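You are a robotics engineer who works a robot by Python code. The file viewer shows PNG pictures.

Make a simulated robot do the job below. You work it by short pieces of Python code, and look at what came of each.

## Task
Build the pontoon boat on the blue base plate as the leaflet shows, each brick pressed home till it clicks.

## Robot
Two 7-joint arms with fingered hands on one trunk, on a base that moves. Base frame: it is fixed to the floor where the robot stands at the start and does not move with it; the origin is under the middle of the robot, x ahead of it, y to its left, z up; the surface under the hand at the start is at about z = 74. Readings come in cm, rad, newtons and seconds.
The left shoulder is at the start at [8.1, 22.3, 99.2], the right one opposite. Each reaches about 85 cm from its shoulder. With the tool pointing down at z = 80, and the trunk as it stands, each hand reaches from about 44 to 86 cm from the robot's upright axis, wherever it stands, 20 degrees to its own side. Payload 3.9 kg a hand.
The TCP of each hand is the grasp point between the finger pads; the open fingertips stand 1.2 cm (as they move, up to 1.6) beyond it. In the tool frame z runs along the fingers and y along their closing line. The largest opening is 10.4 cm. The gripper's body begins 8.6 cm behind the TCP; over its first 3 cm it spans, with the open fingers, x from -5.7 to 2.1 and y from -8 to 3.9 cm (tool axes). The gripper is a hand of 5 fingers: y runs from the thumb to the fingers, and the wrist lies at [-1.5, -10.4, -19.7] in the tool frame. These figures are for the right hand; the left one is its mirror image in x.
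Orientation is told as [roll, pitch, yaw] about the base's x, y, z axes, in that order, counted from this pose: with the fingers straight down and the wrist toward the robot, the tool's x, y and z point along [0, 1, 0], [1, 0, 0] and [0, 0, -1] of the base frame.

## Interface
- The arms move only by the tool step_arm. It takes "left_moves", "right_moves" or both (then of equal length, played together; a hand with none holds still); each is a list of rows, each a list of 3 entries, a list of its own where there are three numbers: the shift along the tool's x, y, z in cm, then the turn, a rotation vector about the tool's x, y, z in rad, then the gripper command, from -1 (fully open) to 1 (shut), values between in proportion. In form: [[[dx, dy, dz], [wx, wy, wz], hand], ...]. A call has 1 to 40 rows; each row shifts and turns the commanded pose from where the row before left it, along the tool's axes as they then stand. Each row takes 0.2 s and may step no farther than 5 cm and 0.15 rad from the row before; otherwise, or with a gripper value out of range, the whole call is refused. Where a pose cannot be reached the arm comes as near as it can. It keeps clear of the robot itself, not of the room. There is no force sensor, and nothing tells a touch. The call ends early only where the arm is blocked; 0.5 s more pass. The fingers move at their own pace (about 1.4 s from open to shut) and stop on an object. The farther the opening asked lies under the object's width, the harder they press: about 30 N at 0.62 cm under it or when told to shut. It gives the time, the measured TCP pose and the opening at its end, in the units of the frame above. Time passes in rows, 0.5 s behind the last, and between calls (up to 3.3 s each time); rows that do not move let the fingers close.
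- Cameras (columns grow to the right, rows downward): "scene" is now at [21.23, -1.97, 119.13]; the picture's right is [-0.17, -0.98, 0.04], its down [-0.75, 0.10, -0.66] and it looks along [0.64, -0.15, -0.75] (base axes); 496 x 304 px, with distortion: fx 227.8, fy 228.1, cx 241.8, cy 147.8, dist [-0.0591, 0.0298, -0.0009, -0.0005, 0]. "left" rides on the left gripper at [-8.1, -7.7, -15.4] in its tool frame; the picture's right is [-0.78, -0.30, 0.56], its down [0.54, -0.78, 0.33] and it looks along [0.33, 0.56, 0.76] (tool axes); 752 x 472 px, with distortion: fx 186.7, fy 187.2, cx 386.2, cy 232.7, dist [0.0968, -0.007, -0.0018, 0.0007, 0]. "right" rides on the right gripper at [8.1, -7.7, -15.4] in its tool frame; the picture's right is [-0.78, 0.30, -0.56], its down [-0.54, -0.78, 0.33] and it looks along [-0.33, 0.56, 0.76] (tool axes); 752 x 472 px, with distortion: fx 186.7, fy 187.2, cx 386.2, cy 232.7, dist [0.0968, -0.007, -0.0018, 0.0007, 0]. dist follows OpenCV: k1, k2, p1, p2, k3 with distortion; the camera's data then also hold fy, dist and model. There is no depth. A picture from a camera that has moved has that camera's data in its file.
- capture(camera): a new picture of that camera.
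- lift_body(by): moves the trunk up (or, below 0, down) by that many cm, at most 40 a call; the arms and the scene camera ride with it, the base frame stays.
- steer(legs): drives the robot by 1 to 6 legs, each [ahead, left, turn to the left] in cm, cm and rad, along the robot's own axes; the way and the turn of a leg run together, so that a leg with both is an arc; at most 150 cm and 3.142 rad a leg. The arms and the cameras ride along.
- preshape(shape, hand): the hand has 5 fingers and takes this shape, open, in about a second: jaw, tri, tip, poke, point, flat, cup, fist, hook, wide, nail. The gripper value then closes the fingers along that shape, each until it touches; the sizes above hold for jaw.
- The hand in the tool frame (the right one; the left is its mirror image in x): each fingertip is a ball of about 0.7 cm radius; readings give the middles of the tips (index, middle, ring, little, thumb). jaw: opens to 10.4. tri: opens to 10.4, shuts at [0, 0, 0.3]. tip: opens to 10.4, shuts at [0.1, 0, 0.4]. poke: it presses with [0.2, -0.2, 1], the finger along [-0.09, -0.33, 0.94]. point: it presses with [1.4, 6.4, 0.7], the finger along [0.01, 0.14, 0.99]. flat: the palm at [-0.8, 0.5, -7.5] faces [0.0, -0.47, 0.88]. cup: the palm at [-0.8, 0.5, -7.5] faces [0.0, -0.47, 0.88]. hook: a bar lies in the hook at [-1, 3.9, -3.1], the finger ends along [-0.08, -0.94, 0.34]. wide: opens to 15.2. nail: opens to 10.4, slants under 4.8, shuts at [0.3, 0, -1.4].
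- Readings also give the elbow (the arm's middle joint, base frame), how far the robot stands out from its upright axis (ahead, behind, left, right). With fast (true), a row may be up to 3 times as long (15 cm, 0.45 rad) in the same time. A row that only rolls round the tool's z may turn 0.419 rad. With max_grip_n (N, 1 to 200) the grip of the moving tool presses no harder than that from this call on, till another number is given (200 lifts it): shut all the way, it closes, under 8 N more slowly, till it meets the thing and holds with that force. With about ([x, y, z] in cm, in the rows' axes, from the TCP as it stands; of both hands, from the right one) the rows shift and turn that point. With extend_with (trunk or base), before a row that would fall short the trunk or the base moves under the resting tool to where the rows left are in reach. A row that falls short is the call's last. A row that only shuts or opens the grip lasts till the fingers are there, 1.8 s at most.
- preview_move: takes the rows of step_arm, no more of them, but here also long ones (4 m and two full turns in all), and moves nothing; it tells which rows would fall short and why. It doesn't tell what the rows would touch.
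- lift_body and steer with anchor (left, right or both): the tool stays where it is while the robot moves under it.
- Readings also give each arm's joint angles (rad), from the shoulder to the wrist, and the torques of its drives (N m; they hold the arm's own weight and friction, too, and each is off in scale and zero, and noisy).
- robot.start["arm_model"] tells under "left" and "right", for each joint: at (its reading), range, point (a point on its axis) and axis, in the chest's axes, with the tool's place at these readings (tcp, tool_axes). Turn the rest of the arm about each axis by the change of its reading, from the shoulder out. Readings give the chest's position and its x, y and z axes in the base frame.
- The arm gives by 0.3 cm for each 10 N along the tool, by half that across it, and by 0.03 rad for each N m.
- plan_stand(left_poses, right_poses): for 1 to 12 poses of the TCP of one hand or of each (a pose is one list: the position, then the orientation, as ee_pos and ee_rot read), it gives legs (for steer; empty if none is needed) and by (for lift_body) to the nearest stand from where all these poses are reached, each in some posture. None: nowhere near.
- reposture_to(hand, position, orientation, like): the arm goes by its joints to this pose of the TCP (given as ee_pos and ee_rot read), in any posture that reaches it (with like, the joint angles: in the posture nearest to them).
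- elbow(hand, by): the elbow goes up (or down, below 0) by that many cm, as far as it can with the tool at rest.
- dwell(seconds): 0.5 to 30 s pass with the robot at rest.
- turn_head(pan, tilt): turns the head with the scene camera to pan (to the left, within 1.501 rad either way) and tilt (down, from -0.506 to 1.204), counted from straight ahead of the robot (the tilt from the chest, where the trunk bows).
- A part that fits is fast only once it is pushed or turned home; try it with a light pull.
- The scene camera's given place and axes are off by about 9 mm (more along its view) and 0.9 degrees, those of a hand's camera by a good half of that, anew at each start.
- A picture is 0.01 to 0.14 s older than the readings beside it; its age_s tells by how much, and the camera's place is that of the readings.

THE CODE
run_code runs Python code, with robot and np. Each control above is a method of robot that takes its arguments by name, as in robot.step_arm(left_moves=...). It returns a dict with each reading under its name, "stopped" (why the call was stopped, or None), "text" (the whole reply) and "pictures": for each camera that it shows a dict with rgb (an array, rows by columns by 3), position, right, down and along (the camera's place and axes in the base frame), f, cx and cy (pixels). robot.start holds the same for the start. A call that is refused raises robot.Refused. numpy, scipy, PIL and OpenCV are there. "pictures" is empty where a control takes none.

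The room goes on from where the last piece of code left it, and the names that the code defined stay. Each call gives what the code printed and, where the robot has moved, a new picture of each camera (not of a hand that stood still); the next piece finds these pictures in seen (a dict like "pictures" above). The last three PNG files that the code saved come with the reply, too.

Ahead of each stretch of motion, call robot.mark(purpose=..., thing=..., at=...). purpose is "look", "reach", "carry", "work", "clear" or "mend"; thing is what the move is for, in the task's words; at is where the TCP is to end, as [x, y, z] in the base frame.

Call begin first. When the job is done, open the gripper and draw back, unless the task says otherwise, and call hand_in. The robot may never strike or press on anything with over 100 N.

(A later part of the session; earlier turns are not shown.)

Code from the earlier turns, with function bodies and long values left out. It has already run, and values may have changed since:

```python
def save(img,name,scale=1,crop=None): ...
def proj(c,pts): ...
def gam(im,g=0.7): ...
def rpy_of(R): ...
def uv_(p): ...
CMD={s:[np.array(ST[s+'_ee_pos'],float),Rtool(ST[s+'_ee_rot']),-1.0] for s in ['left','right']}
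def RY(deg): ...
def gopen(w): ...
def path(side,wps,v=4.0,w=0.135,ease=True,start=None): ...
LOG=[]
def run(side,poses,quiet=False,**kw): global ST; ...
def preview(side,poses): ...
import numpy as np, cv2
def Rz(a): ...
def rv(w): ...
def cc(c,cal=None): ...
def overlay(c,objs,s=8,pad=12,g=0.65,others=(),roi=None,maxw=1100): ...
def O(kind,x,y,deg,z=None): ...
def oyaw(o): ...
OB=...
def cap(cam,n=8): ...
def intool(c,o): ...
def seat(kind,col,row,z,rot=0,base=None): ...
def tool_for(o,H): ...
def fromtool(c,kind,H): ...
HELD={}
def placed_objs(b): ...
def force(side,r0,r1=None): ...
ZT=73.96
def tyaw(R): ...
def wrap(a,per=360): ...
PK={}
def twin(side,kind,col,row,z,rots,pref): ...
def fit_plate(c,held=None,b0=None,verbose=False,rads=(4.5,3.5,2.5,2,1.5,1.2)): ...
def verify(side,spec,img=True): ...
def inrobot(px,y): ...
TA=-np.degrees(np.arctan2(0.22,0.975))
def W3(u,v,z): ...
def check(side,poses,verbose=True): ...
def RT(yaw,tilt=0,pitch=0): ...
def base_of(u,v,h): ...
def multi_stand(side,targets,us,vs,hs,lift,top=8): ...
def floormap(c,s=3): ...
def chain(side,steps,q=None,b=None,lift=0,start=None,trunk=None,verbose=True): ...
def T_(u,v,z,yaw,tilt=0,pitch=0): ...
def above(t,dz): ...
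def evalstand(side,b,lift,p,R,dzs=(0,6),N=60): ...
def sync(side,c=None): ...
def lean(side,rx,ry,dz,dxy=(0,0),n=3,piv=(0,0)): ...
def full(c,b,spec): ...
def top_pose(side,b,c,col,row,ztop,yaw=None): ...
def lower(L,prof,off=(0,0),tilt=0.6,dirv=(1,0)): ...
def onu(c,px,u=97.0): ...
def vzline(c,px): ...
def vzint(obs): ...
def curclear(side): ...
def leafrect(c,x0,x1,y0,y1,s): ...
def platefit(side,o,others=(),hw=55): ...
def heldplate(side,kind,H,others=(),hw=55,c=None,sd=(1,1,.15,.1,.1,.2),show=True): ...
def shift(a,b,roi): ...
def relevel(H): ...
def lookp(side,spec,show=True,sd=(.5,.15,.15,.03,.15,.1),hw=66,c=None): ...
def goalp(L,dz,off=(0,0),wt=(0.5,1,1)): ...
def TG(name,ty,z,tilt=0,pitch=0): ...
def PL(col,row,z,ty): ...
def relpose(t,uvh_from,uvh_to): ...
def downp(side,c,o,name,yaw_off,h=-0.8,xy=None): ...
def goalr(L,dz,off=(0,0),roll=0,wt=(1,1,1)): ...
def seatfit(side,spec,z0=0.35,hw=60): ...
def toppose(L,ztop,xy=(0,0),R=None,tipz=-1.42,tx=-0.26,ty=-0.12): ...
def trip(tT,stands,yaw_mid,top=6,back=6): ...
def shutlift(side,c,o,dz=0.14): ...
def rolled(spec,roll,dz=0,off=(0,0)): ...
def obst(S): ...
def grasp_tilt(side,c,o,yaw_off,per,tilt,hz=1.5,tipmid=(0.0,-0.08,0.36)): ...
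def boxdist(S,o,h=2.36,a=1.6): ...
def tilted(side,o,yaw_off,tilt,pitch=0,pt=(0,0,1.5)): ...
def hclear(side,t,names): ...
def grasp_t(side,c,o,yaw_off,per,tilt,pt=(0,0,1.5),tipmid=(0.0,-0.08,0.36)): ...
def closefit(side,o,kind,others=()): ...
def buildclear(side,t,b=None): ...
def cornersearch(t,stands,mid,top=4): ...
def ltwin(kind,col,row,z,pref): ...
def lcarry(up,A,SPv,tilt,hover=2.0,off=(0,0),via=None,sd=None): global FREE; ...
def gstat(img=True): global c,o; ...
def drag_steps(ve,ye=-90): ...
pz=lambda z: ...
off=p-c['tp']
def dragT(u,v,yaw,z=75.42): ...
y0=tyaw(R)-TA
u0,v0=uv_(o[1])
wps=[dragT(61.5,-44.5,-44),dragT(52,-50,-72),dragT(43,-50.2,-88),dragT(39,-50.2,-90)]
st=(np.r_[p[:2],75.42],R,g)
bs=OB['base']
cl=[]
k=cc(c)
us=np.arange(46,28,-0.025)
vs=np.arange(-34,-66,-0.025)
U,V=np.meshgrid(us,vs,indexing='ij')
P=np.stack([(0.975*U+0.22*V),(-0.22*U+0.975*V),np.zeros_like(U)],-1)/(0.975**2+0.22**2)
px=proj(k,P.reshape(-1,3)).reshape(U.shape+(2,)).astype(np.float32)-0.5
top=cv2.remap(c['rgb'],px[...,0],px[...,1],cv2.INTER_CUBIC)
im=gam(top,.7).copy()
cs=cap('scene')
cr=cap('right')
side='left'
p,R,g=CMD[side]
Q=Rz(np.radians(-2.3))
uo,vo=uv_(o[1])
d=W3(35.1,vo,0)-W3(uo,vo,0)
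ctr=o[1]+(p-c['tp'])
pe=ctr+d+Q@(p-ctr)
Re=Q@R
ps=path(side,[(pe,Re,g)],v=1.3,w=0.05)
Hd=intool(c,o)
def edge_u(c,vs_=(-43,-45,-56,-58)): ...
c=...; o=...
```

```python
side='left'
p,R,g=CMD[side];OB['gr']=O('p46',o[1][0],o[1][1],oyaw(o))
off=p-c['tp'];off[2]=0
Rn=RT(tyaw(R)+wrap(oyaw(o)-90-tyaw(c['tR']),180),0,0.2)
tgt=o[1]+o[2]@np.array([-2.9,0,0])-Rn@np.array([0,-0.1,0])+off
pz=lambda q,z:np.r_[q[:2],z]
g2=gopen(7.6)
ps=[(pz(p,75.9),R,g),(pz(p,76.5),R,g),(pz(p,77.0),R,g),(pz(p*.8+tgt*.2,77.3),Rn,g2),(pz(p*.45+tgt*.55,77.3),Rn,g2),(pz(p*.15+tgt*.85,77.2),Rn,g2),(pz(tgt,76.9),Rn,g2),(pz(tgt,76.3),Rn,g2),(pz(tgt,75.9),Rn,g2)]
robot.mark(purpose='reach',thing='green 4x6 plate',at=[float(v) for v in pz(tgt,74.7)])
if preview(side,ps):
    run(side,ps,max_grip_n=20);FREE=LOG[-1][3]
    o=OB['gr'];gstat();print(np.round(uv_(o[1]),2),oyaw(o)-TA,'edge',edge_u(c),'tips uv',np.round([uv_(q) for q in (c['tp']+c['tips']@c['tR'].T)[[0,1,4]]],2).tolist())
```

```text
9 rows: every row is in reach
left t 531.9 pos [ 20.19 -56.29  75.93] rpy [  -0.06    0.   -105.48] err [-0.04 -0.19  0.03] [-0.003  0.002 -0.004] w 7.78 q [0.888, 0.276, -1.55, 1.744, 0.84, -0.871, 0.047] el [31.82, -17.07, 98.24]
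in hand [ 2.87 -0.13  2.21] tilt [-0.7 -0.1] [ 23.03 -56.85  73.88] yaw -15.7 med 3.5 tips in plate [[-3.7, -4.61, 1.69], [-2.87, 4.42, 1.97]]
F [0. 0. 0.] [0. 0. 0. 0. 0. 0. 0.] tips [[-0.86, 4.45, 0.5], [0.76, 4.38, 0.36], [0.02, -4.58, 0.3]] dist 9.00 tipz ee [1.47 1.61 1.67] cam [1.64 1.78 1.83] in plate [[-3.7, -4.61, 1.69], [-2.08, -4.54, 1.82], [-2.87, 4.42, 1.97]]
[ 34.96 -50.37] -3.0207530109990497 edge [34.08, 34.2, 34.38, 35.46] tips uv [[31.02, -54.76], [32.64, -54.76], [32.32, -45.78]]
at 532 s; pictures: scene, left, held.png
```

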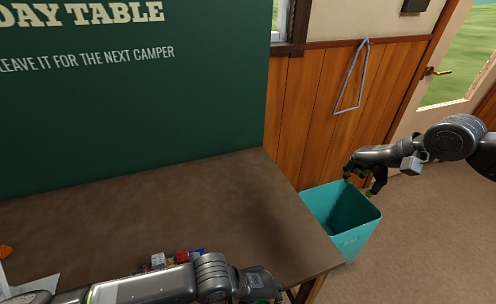

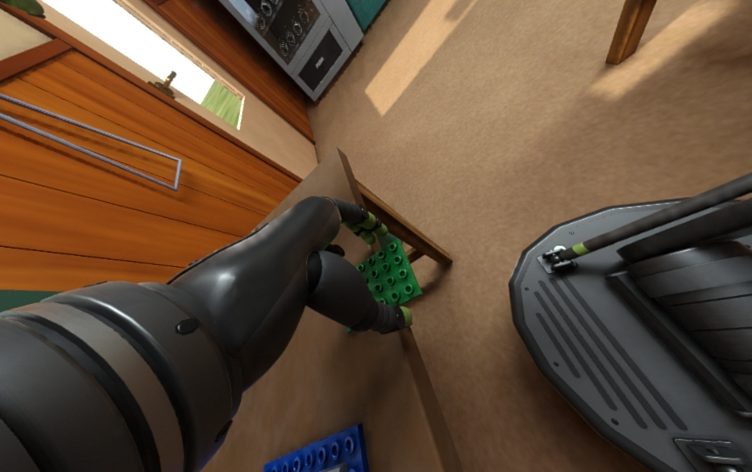

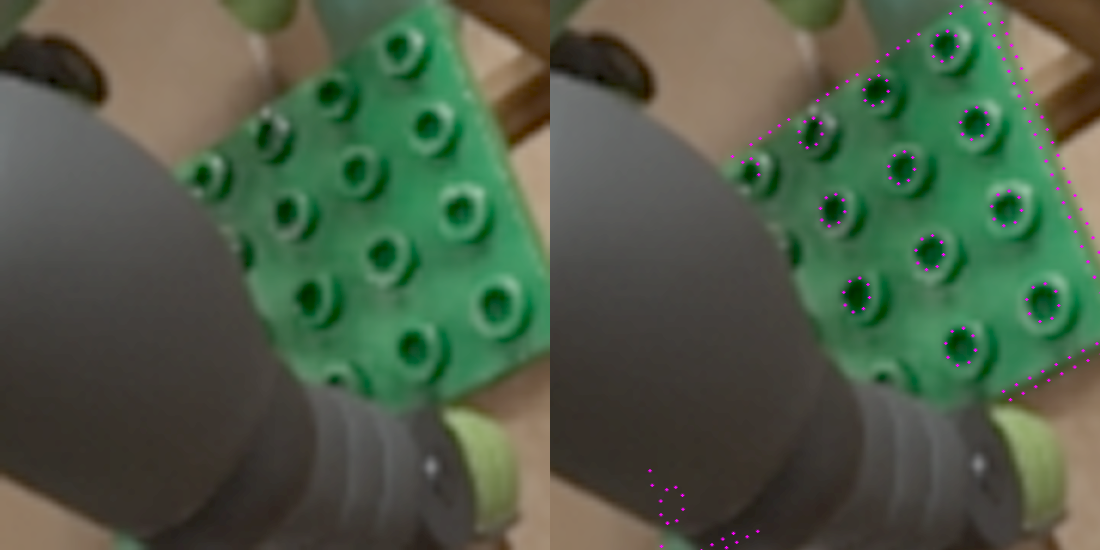

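```python
side='left'
p,R,g=CMD[side];Rn=R@rv([np.radians(-0.8),0,0]);g2=gopen(7.1)
robot.mark(purpose='reach',thing='green 4x6 plate',at=[float(v) for v in p-[0,0,1.28]])
run(side,[(p-[0,0,dz],Rn,g2) for dz in(0.5,1.0,1.28)],max_grip_n=20)
gstat();print(np.round(uv_(o[1]),2),oyaw(o)-TA,'tips uv',np.round([uv_(q) for q in (c['tp']+c['tips']@c['tR'].T)[[0,1,4]]],2).tolist())
cr=cap('right');kr=cc(cr);u=proj(kr,o[1]).astype(int);save(gam(cv2.resize(cr['rgb'][u[1]-50:u[1]+50,u[0]-60:u[0]+60],None,fx=7,fy=7,interpolation=cv2.INTER_CUBIC),.7),'c.png')
```

```text
left t 533.0 pos [ 20.25 -56.15  74.59] rpy [  -0.29   -0.34 -105.65] err [ 0.02 -0.05 -0.03] [ 0.006  0.004 -0.007] w 7.15 q [0.867, 0.276, -1.557, 1.71, 0.836, -0.836, 0.024] el [31.61, -17.21, 97.68]
in hand [2.98 0.09 0.97] tilt [-0.9  0.7] [ 23.03 -57.09  73.85] yaw -14.5 med 3.2 tips in plate [[-3.93, -4.11, 0.6], [-2.95, 4.54, 0.73]]
F [0.4 1.8 2. ] [ 0.08  0.05 -0.24  0.2  -0.13  0.04  0.06] tips [[-0.88, 4.26, 0.31], [0.83, 4.22, 0.34], [-0.04, -4.41, 0.27]] dist 8.65 tipz ee [0.35 0.31 0.33] cam [0.6  0.57 0.57] in plate [[-3.93, -4.11, 0.6], [-2.22, -4.1, 0.58], [-2.95, 4.54, 0.73]]
[ 35.01 -50.6 ] -1.7569048709299597 tips uv [[30.96, -54.57], [32.67, -54.61], [32.21, -45.96]]
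at 533 s; pictures: scene, left, held.png, c.png
```

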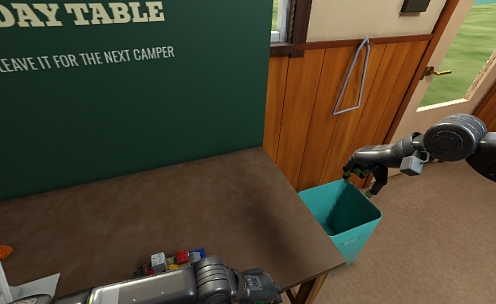

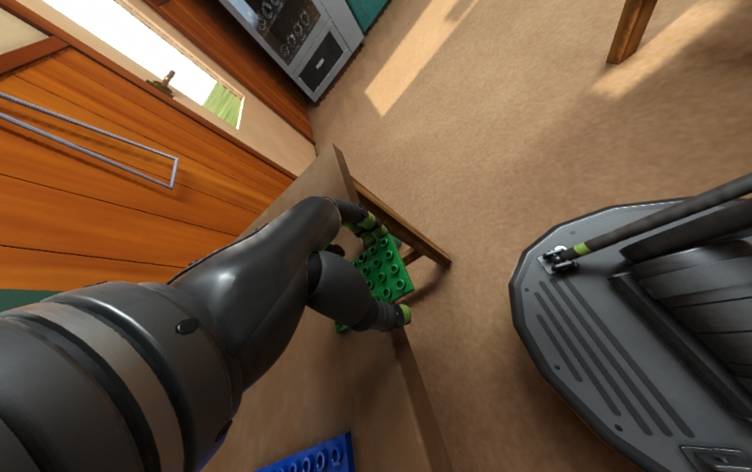

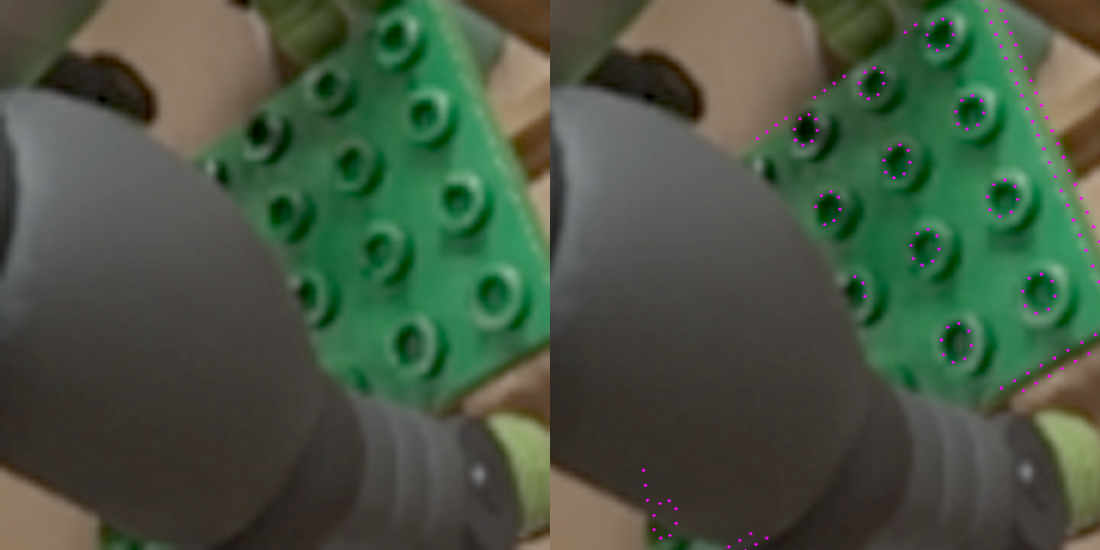

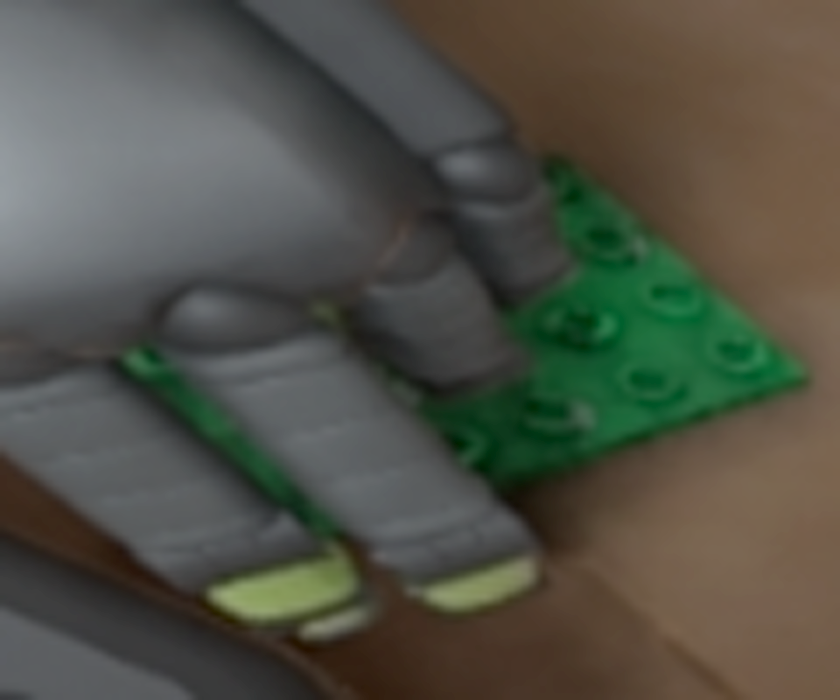

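```python
side='left'
p,R,g=CMD[side];pn=p+R@np.array([0,0.15,0])-[0,0,0.2]
robot.mark(purpose='reach',thing='green 4x6 plate',at=[float(v) for v in pn])
run(side,[(pn,R,g),(pn,R,g),(pn,R,1),(pn,R,1),(pn,R,1)],max_grip_n=10)
gstat();H0=intool(c,o);print(np.round(uv_(o[1]),2),oyaw(o)-TA)
```

```text
left t 535.4 pos [ 20.11 -56.34  74.39] rpy [  -0.29   -0.46 -105.65] err [-0.08 -0.09 -0.03] [ 0.004  0.004 -0.007] w 5.84 q [0.876, 0.272, -1.573, 1.705, 0.834, -0.822, 0.035] el [31.73, -17.05, 97.89]
in hand [ 3.07 -0.07  0.65] tilt [-0.7 -0.9] [ 22.99 -57.04  73.85] yaw -14.2 med 3.4 tips in plate [[-4.01, -3.66, 0.34], [-2.97, 3.7, 0.43]]
F [0.5 1.2 1.1] [ 0.17 -0.06 -0.24  0.08 -0.07 -0.01  0.04] tips [[-0.86, 3.68, 0.39], [0.95, 3.73, 0.44], [0.01, -3.7, 0.28]] dist 7.41 tipz ee [0.07 0.02 0.12] cam [0.2  0.14 0.24] in plate [[-4.01, -3.66, 0.34], [-2.2, -3.75, 0.26], [-2.97, 3.7, 0.43]]
[ 34.97 -50.56] -1.4740743415991595
at 535 s; pictures: scene, left, held.png
```

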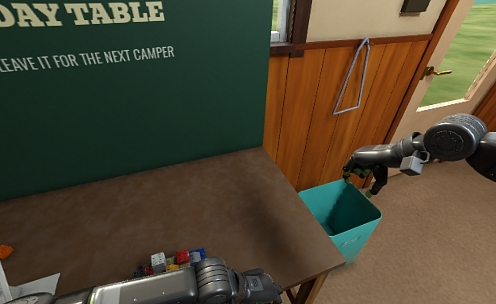

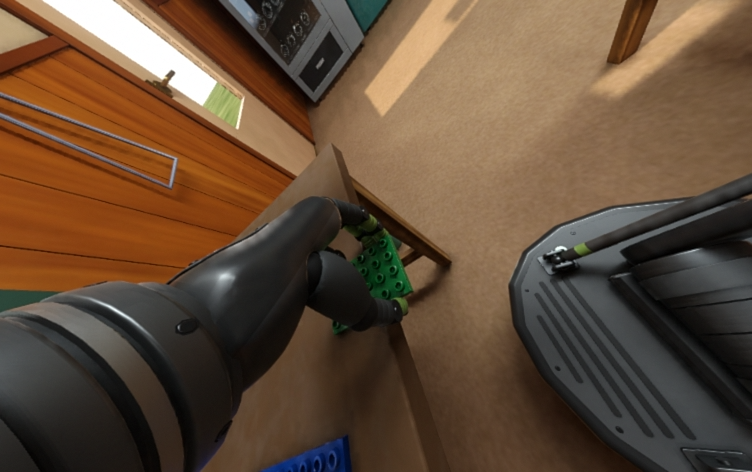

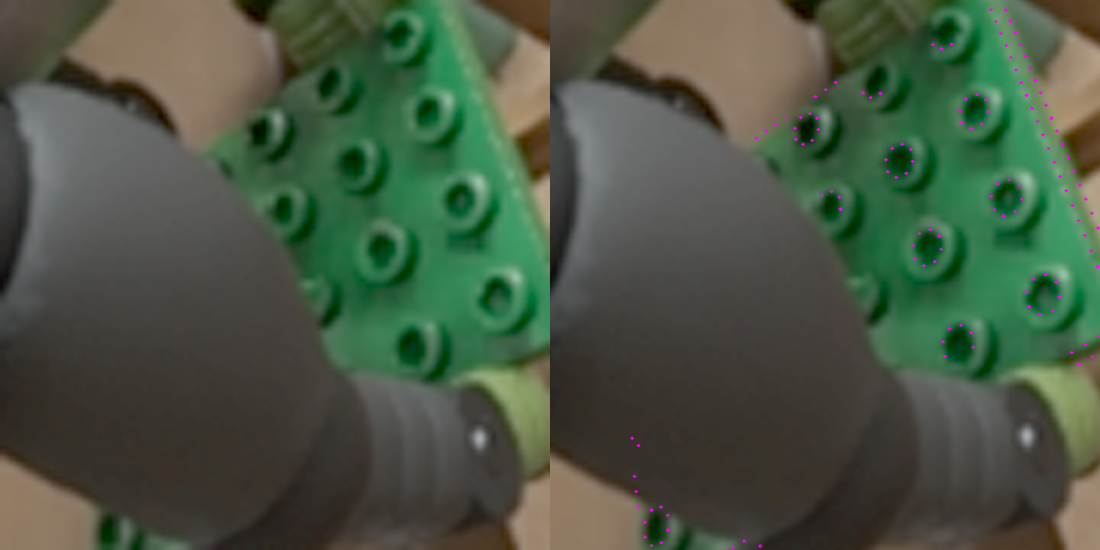

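```python
side='left'
p,R,g=CMD[side]
robot.mark(purpose='carry',thing='green 4x6 plate',at=[float(v) for v in p+[0,0,2]])
run(side,[(p+[0,0,dz],R,1) for dz in(0.4,1.1,2.0)],max_grip_n=12)
c,o2,Hn=heldplate(side,'p46',H0);T=c['tips'];print(T[[0,1,4]].tolist(),'dist %.2f'%((T[0,1]+T[1,1])/2-T[4,1]))
```

```text
left t 536.4 pos [ 20.08 -56.25  76.31] rpy [  -0.29   -0.46 -105.65] err [-0.11 -0.   -0.11] [ 0.004  0.004 -0.007] w 5.75 q [0.899, 0.279, -1.555, 1.752, 0.845, -0.866, 0.059] el [32.4, -17.29, 98.66]
in hand [ 3.08 -0.07  0.73] normal(tool) [ 0.3 -0.1] long axis [ 1.    -0.011  0.006] [ 23.01 -57.04  75.82] med 3.7 tips in plate [[-3.89, -3.56, 0.27], [-3.03, 3.67, 0.44]]
[[-0.77, 3.53, 0.43], [0.9, 3.62, 0.38], [0.01, -3.7, 0.28]] dist 7.28
at 536 s; pictures: scene, left, held.png
```

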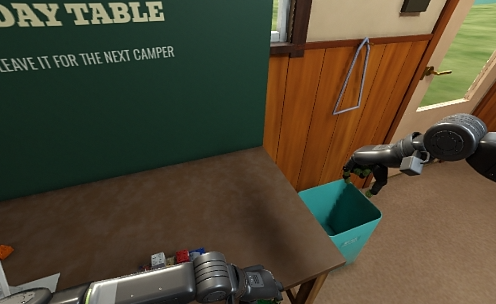

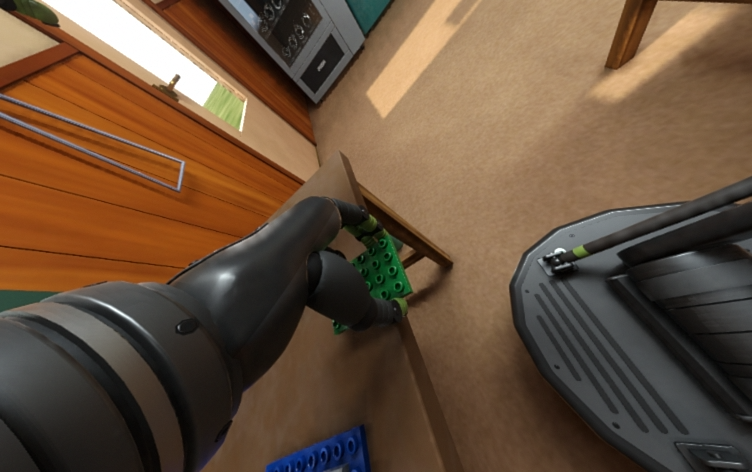

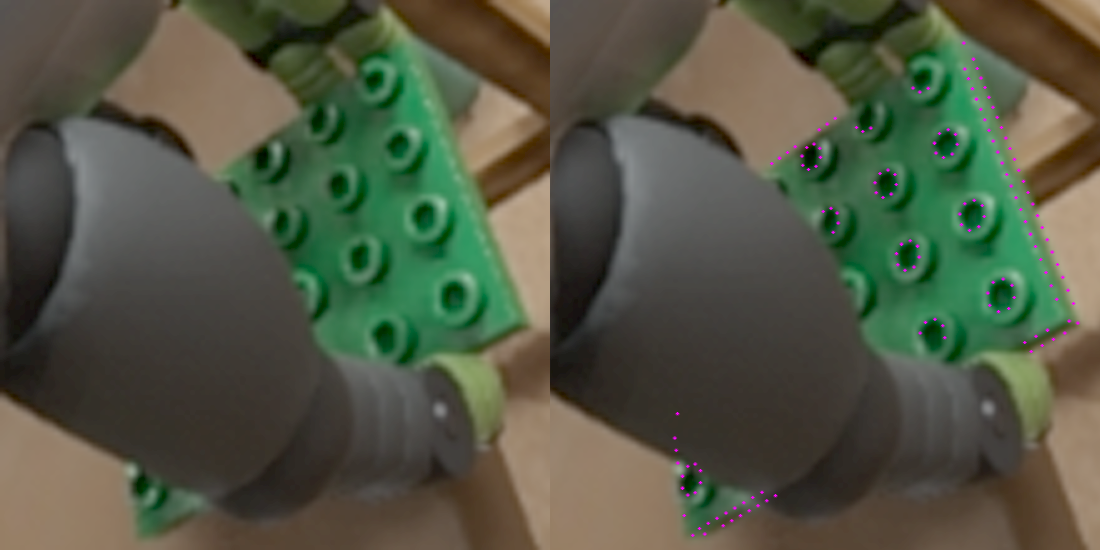

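```python
side='left'
HELD[side]=Hn;PK[side]=dict(H=Hn,tips=c['tips'],c=c,kind='p46',fing=[0,1])
b,S=fit_plate(c,o2);print('base from here',np.round(b[1],2),round(oyaw(b),2),np.round(OB['base'][1],2))
spec=twin(side,'p46',3.5,3.5,6.40,(90,-90),-104.6);tg=seat(*spec);pt,Rt=tool_for(tg,HELD[side]);print(spec,pt,np.degrees(rpy_of(Rt)))
p,R,g=CMD[side];Rt=RT(tyaw(Rt),0,0)
print(buildclear(side,(pt,Rt)))
ps=path(side,[(p+[0,0,2.5]+W3(0.8,0,0),R,1),(np.r_[W3(39,-45,0)[:2],84.5],Rt,1),(pt+[0,0,3.6]+W3(-0.5,-4,0),Rt,1),(pt+[0,0,1.6],Rt,1)],v=3.0)
print([min(buildclear(side,(q,R_)))[0] for q,R_,_ in ps],[round(q[2],1) for q,_,_ in ps],[round(uv_(q)[1],1) for q,_,_ in ps])
robot.mark(purpose='carry',thing='green 4x6 plate',at=[float(v) for v in pt])
PS=ps;preview(side,ps);check(side,ps);
```

```text
plate fit rms 0.45 [-0.003  0.027 -0.092  0.001 -0.     0.003]
base from here [ 39.02 -40.83  73.87] -104.36 [ 39.02 -40.85  73.96]
('p46', 3.5, 3.5, 6.4, 90) [ 36.83175886 -37.01506349  81.71330182] [   0.33192764    0.13207353 -105.16511455]
[(np.float64(3.1), 'w3', 4), (np.float64(3.5), 'bk', 8), (np.float64(3.5), 'w4', 12)]
[np.float64(11.6), np.float64(11.7), np.float64(11.4), np.float64(10.6), np.float64(9.5), np.float64(8.7), np.float64(8.6), np.float64(7.4), np.float64(6.9), np.float64(6.6), np.float64(5.3), np.float64(4.7)] [np.float64(78.0), np.float64(80.5), np.float64(82.3), np.float64(83.8), np.float64(84.6), np.float64(84.9), np.float64(85.1), np.float64(85.2), np.float64(85.3), np.float64(85.1), np.float64(83.9), np.float64(83.3)] [np.float64(-50.5), np.float64(-49.9), np.float64(-48.5), np.float64(-46.8), np.float64(-44.6), np.float64(-42.1), np.float64(-39.3), np.float64(-36.5), np.float64(-33.7), np.float64(-30.8), np.float64(-28.8), np.float64(-28.0)]
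12 rows: every row is in reach
clear arm 11.7 hand 15.5 | end arm 11.7 hand 15.5 | ikerr 0.000 margin 0.59 q end [ 1.03  0.92 -1.38  1.9   1.52 -0.87 -0.61] elbow z 108
at 536 s; pictures: scene
```

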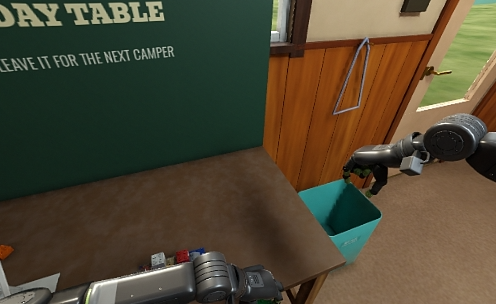

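```python
run('left',PS,max_grip_n=12);FREE=LOG[-1][3]
L=lookp('left',spec,sd=(.3,.15,.15,.05,.05,.1))
```

```text
left t 540.0 pos [ 36.85 -37.09  83.39] rpy [   0.      0.   -105.48] err [ 0.02 -0.07  0.08] [ 0.     0.    -0.006] w 5.75 q [1.011, 0.913, -1.36, 1.894, 1.515, -0.878, -0.623] el [33.27, 1.43, 107.81]
  plate fit rms 0.39 [ 0.012  0.068 -0.162  0.001  0.     0.002]
  plate fit rms 0.39 [ 0.013  0.069 -0.158  0.     0.     0.002]
offset [0.072 0.059 1.731] deg [-0.13  0.12 -0.19] los [0.52 0.74] | in hand [ 3.09 -0.08  0.73] [0.2 0.1] med 3.4 icp [0.06 0.07 1.75] | plate [ 39.04 -40.78  73.8 ] -104.45 3.6 | tips in plate [[-3.91, -3.56, 0.29], [-3.03, 3.66, 0.43]]
at 540 s; pictures: scene, left, look.png
```

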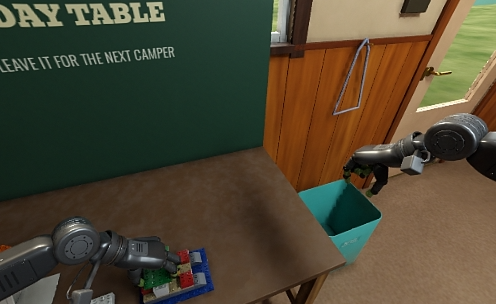

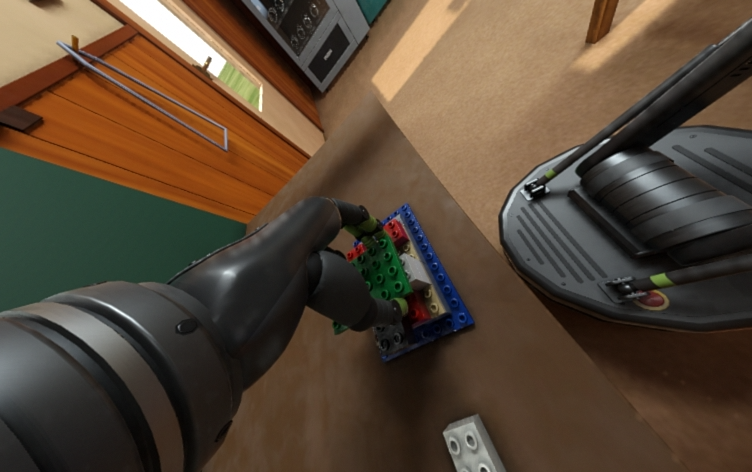

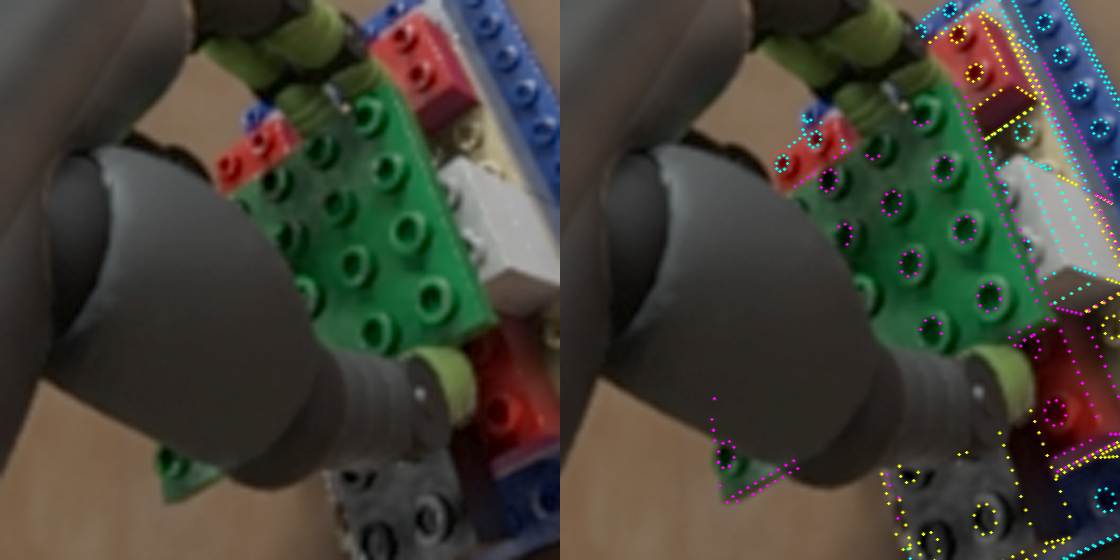

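```python
side='left'
p,R,g=CMD[side];pg,Rg=goalp(L,0.62,wt=(0.5,0.5,0.7))
robot.mark(purpose='carry',thing='green 4x6 plate',at=[float(v) for v in pg])
run(side,[(np.r_[pg[:2],p[2]-0.5],Rg,1),(np.r_[pg[:2],p[2]-0.9],Rg,1),(pg,Rg,1)],max_grip_n=12)
L=lookp(side,spec,sd=(.3,.15,.15,.05,.05,.1),show=False);print(force(side,FREE)[0]);FREE=LOG[-1][3]
def bigview(L,name='look.png'):
    k=cc(L['c']);roi=(325,195,485,370)
    A=gam(cv2.resize(L['c']['rgb'][roi[1]:roi[3],roi[0]:roi[2]],None,fx=5,fy=5,interpolation=cv2.INTER_CUBIC),.55)
    save(np.hstack([A,overlay(k,[L['o'],L['b']]+placed_objs(L['b']),roi=roi,s=5,g=.55)]),name)
bigview(L)
```

```text
left t 540.9 pos [ 36.73 -36.92  82.22] rpy [  -0.11    0.06 -105.02] err [-0.06  0.02  0.02] [0.003 0.003 0.   ] w 5.75 q [0.99, 0.908, -1.367, 1.878, 1.501, -0.857, -0.628] el [33.24, 1.58, 107.03]
  plate fit rms 0.38 [-0.168 -0.024 -0.083  0.001 -0.    -0.001]
  plate fit rms 0.38 [-0.167 -0.024 -0.083  0.001 -0.    -0.001]
offset [-0.031  0.004  0.622] deg [-0.01  0.29  0.24] los [0.51 0.74] | in hand [ 3.1  -0.09  0.74] [0.1 0.3] med 3.4 icp [-0.03  0.02  0.62] | plate [ 38.87 -40.81  73.88] -104.48 3.4 | tips in plate [[-3.92, -3.56, 0.32], [-3.04, 3.66, 0.44]]
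[-0.3  0.8  0.4]
at 541 s; pictures: scene, left, look.png
```

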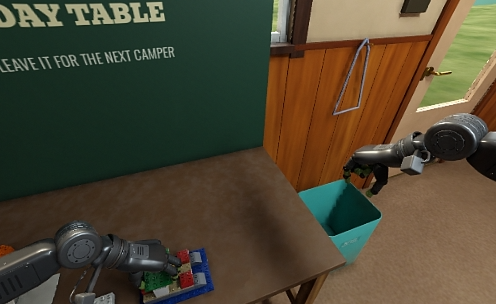

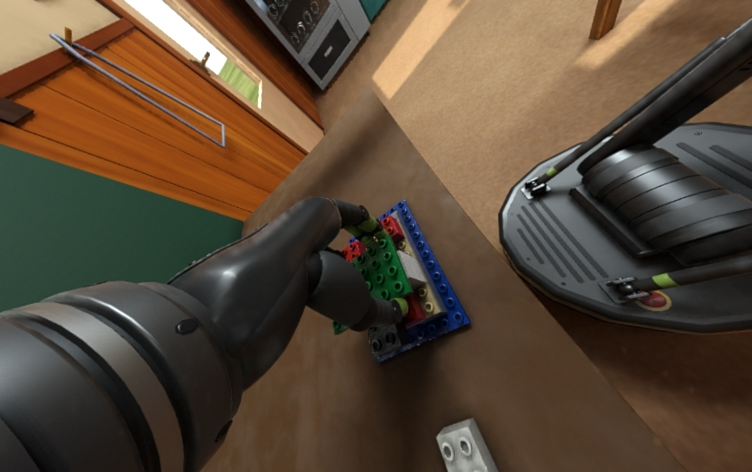

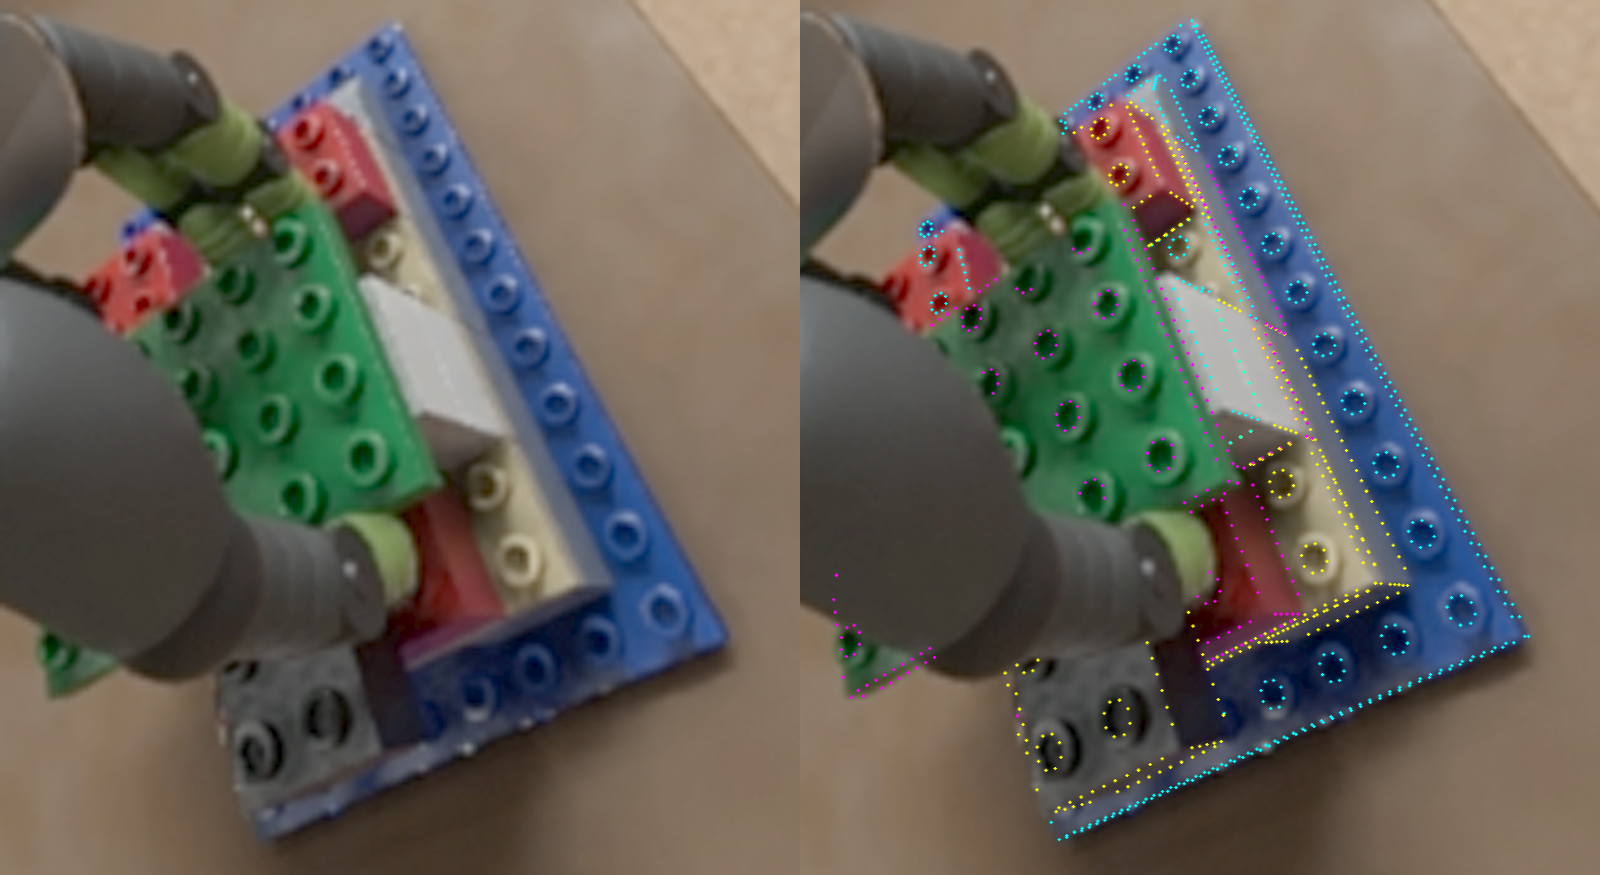

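```python
side='left'
p,R,g=CMD[side];pg,Rg=goalp(L,0.1,wt=(0.4,0.4,0.4))
robot.mark(purpose='carry',thing='green 4x6 plate',at=[float(v) for v in pg])
run(side,[(np.r_[pg[:2],p[2]-0.12],Rg,1),(np.r_[pg[:2],p[2]-0.32],Rg,1),(pg,Rg,1)],max_grip_n=12)
L=lookp(side,spec,sd=(.3,.15,.15,.05,.05,.1),show=False);print(force(side,FREE)[0]);bigview(L)
```

```text
left t 541.7 pos [ 36.82 -36.94  81.8 ] rpy [   0.     -0.06 -105.02] err [0.04 0.02 0.12] [0.002 0.001 0.002] w 5.75 q [0.983, 0.904, -1.368, 1.873, 1.494, -0.85, -0.632] el [33.13, 1.34, 106.83]
  plate fit rms 0.36 [ 0.122 -0.073 -0.155 -0.    -0.001  0.   ]
  plate fit rms 0.36 [ 0.122 -0.073 -0.154 -0.    -0.001  0.   ]
offset [0.029 0.049 0.299] deg [0.42 0.18 0.1 ] los [0.52 0.75] | in hand [ 3.13 -0.07  0.7 ] [-0.3  0.3] med 3.3 icp [0.03 0.06 0.29] | plate [ 38.99 -40.88  73.81] -104.46 3.3 | tips in plate [[-3.94, -3.55, 0.31], [-2.91, 3.66, 0.35]]
[ 0.2 -0.5 -3.1]
at 542 s; pictures: scene, left, look.png
```

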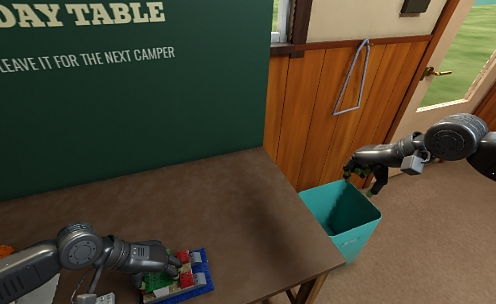

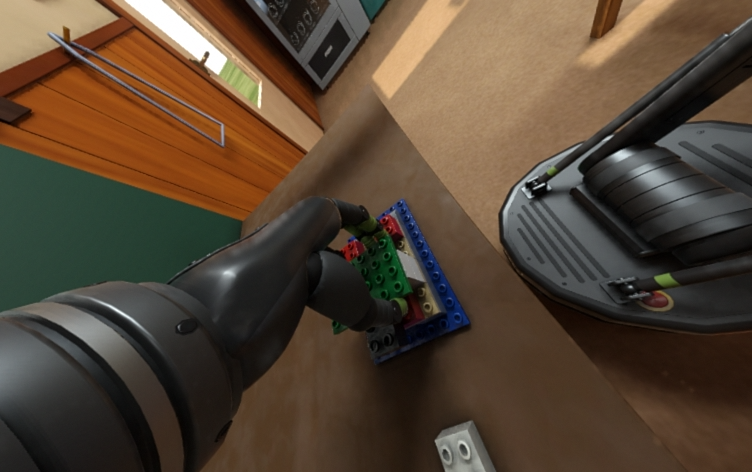

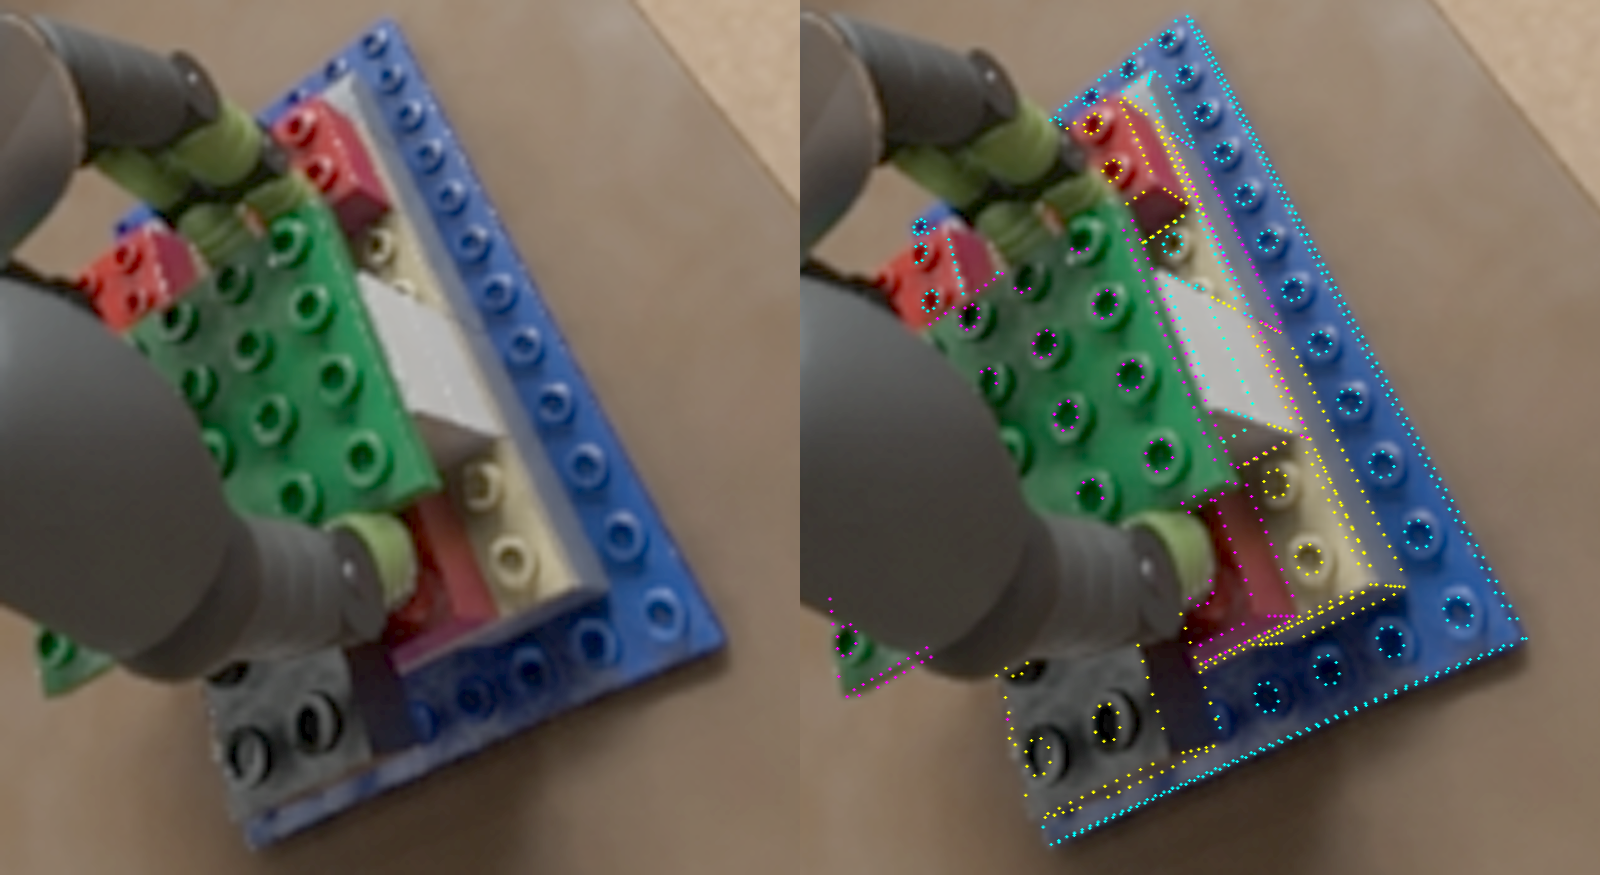

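```python
side='left'
p,R,g=CMD[side];ZN=p[2]+0.15
robot.mark(purpose='work',thing='green 4x6 plate',at=[float(v) for v in p-[0,0,0.4]])
run(side,[(p-[0,0,0.2],R,1),(p-[0,0,0.42],R,1)],max_grip_n=14)
L=lookp(side,spec,sd=(.3,.15,.15,.05,.05,.1),show=False);print(force(side,FREE)[0]);bigview(L)
```

```text
left t 542.4 pos [ 36.93 -36.99  81.78] rpy [   0.06   -0.11 -104.85] err [ 0.15 -0.03  0.52] [ 0.001 -0.     0.005] w 5.69 q [0.979, 0.901, -1.368, 1.866, 1.492, -0.846, -0.635] el [33.17, 1.03, 106.46]
  plate fit rms 0.38 [-0.061 -0.017 -0.065  0.002  0.     0.001]
  plate fit rms 0.38 [-0.061 -0.017 -0.064  0.002  0.     0.001]
offset [0.051 0.07  0.221] deg [ 0.97 -0.07  0.03] los [0.52 0.76] | in hand [ 3.11 -0.08  0.6 ] [-0.7  0.1] med 3.1 icp [0.03 0.05 0.28] | plate [ 38.93 -40.9   73.9 ] -104.39 3.5 | tips in plate [[-4.12, -3.66, 0.3], [-3.09, 3.68, 0.34]]
[-0.5  0.  -7.2]
at 542 s; pictures: scene, look.png
```

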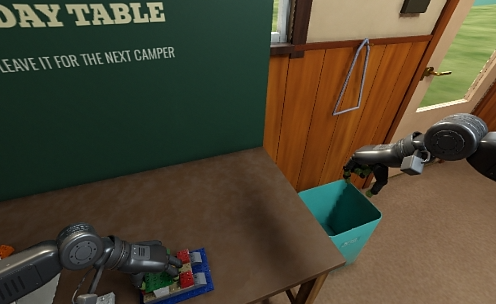

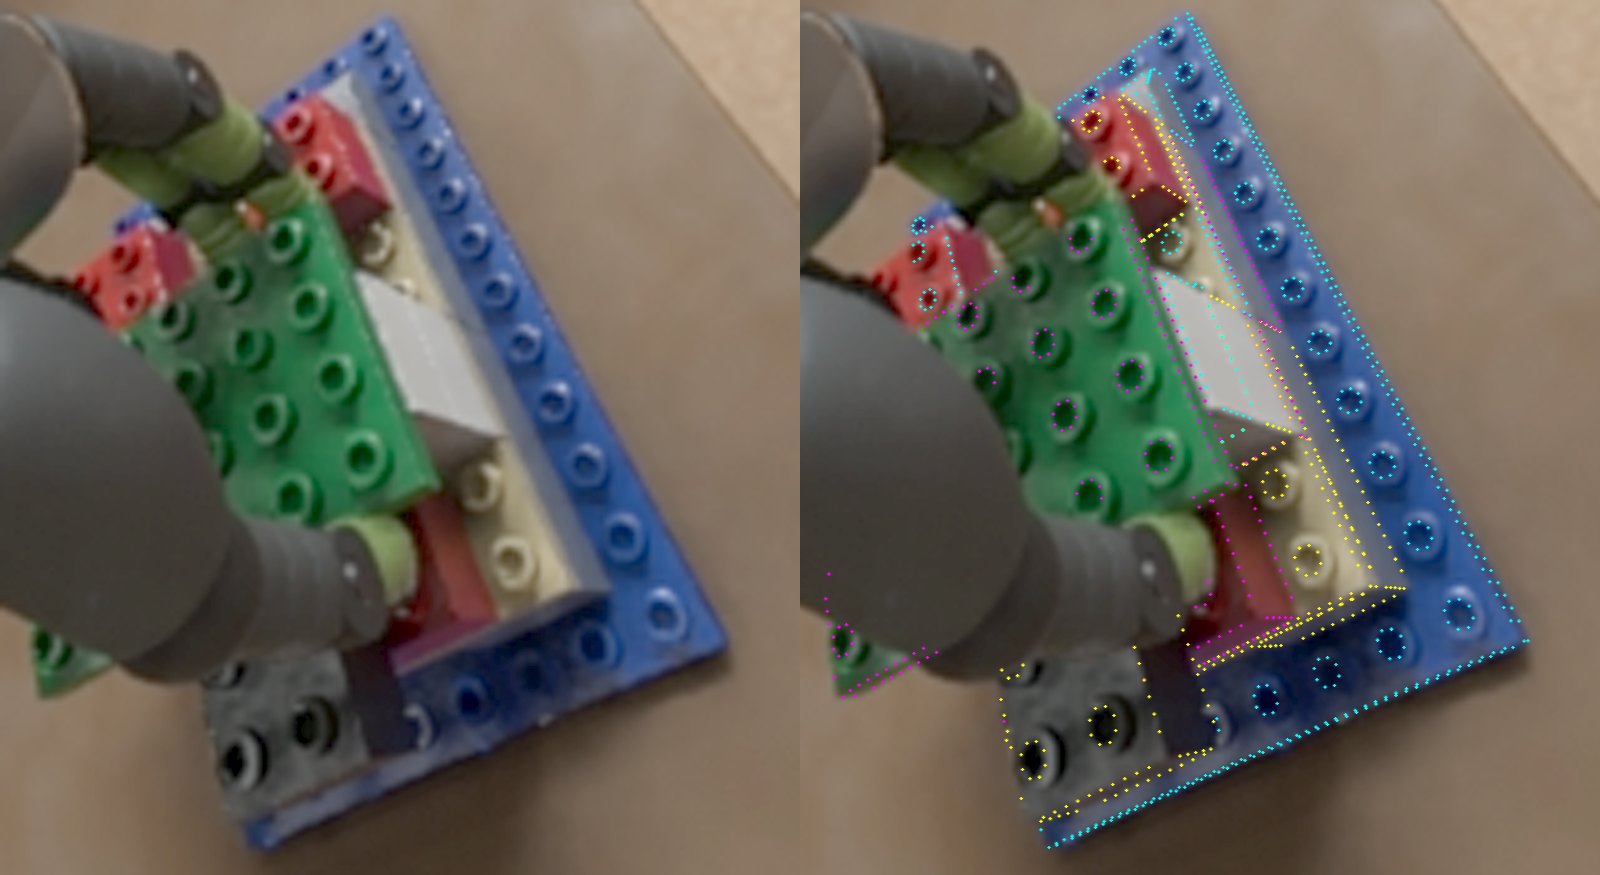

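```python
side='left'
p,R,g=CMD[side];c=L['c'];tg=L['tg'];go=gopen(7.1)
off=p-c['tp'];off[2]=0;Rp=RY(tyaw(R))
ctr=tg[1]+off-Rp@np.array([0,0.5,0])
pz=lambda q,z:np.r_[q[:2],z]
robot.mark(purpose='work',thing='green 4x6 plate',at=[float(v) for v in pz(ctr,ZN+1.2)])
ps=[(pz(p,ZN-0.2),R,1),(pz(p,ZN-0.05),R,go),(pz(p,ZN),R,go),(pz(p,ZN+0.6),R,go),(pz(p,ZN+1.6),R,go),(pz(p*.9+ctr*.1,ZN+2.5),Rp,go),(pz(p*.65+ctr*.35,ZN+2.8),Rp,1),(pz(p*.35+ctr*.65,ZN+2.8),Rp,1),(pz(p*.1+ctr*.9,ZN+2.7),Rp,1),(pz(ctr,ZN+2.5),Rp,1),(pz(ctr,ZN+2.3),Rp,1)]
if preview(side,ps):
    run(side,ps,max_grip_n=14);FREE=LOG[-1][3]
    L=seatfit(side,spec,z0=0.25,hw=66);print(L['c']['tips'][[0,1,4]].tolist())
```

```text
11 rows: every row is in reach
left t 545.1 pos [ 39.84 -37.08  84.12] rpy [   0.      0.11 -105.02] err [-0.04  0.05 -0.01] [ 0.002 -0.001  0.002] w 3.11 q [1.052, 0.892, -1.346, 1.799, 1.597, -0.915, -0.7] el [33.97, 0.6, 107.89]
  plate fit rms 0.38 [ 0.006  0.114 -0.06   0.002 -0.002  0.001]
offset [0.042 0.048 0.222] deg [ 1.17 -0.23 -0.06] corner z (LN,LF,RN,RF) [0.11 0.31 0.14 0.33] icp [0.009 0.014 0.32 ] zfit (array([0.242]), np.float64(3.9)) plate [ 38.94 -40.78  73.9 ] -104.36
tips in seat [[1.49, -0.95, 2.95], [-3.01, -0.01, 3.0]]
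[[-0.9, 2.01, 0.33], [0.76, 2.12, 0.34], [-0.01, -2.5, 0.28]]
at 546 s; pictures: scene, left, look.png
```

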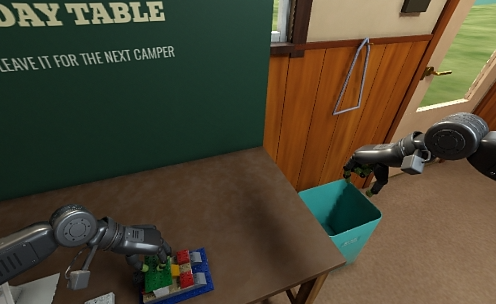

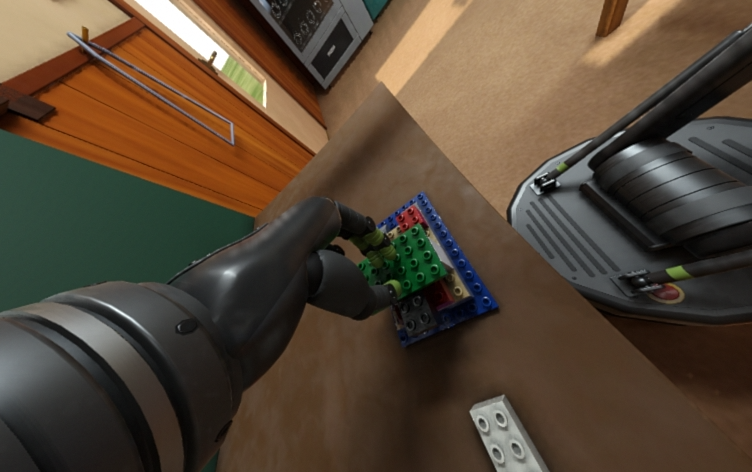

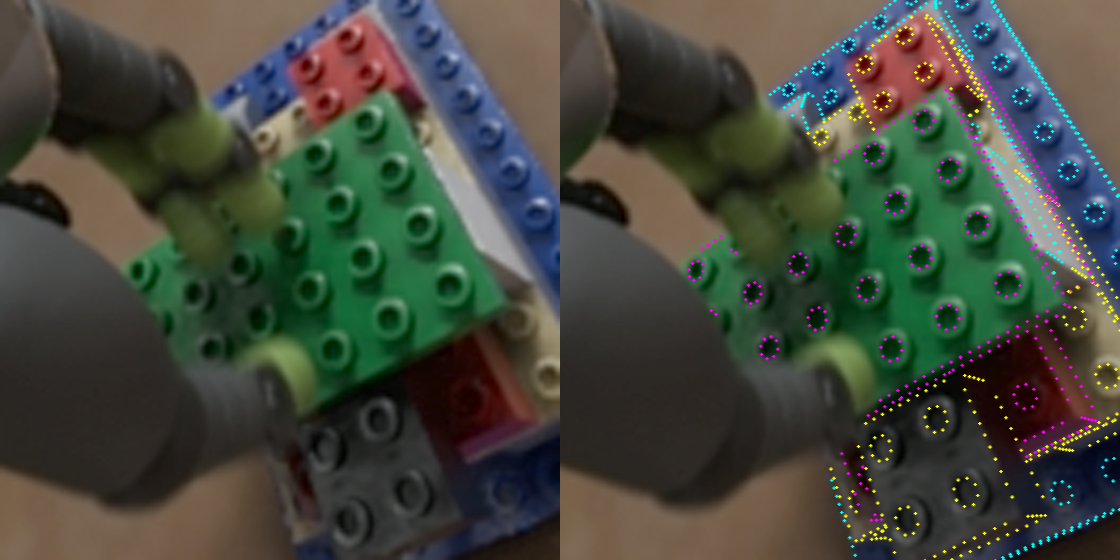

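```python
side='left'
p,R,g=CMD[side]
robot.mark(purpose='work',thing='green 4x6 plate',at=[float(v) for v in p-[0,0,1.3]])
run(side,[(p-[0,0,dz],R,1) for dz in(0.1,0.5,0.9,1.3,1.8,2.3,2.7)],max_grip_n=30)
c,b,z=verify(side,spec);full(c,b,spec)
tg=seat(*spec,base=b);print('tips in seat',np.round((c['tp']+c['tips']@c['tR'].T-tg[1])@b[2],2)[[0,1,4]].tolist())
```

```text
left t 547.5 pos [ 39.78 -37.34  82.85] rpy [  -0.11   -0.29 -104.85] err [-0.1  -0.21  1.42] [-0.004  0.003  0.005] w 0.01 q [1.023, 0.874, -1.346, 1.765, 1.595, -0.894, -0.73] el [33.82, 0.44, 107.32]
  plate fit rms 0.36 [ 0.    -0.064 -0.147  0.001  0.    -0.001]
F [  6.1  -7.9 -31.6] z (array([-0.037]), np.float64(3.8)) z,tilt (array([-0.017,  0.005, -0.001]), np.float64(3.8)) in hand [0.15 0.37 1.99] tips [[-0.83, -0.12, 0.32], [1.06, -0.7, -0.13], [0.04, -0.34, 0.22]] plate [ 38.94 -40.85  73.81] -104.42
  free fit [ 0.003  0.036 -0.012] [ 0.91 -0.05  0.1 ] corner z (LN,LF,RN,RF) [-0.09  0.06 -0.09  0.07] cost 0.749
tips in seat [[-0.51, -0.97, 1.66], [-1.08, 0.92, 2.11], [-0.72, -0.1, 1.76]]
at 548 s; pictures: scene, left, look.png
```

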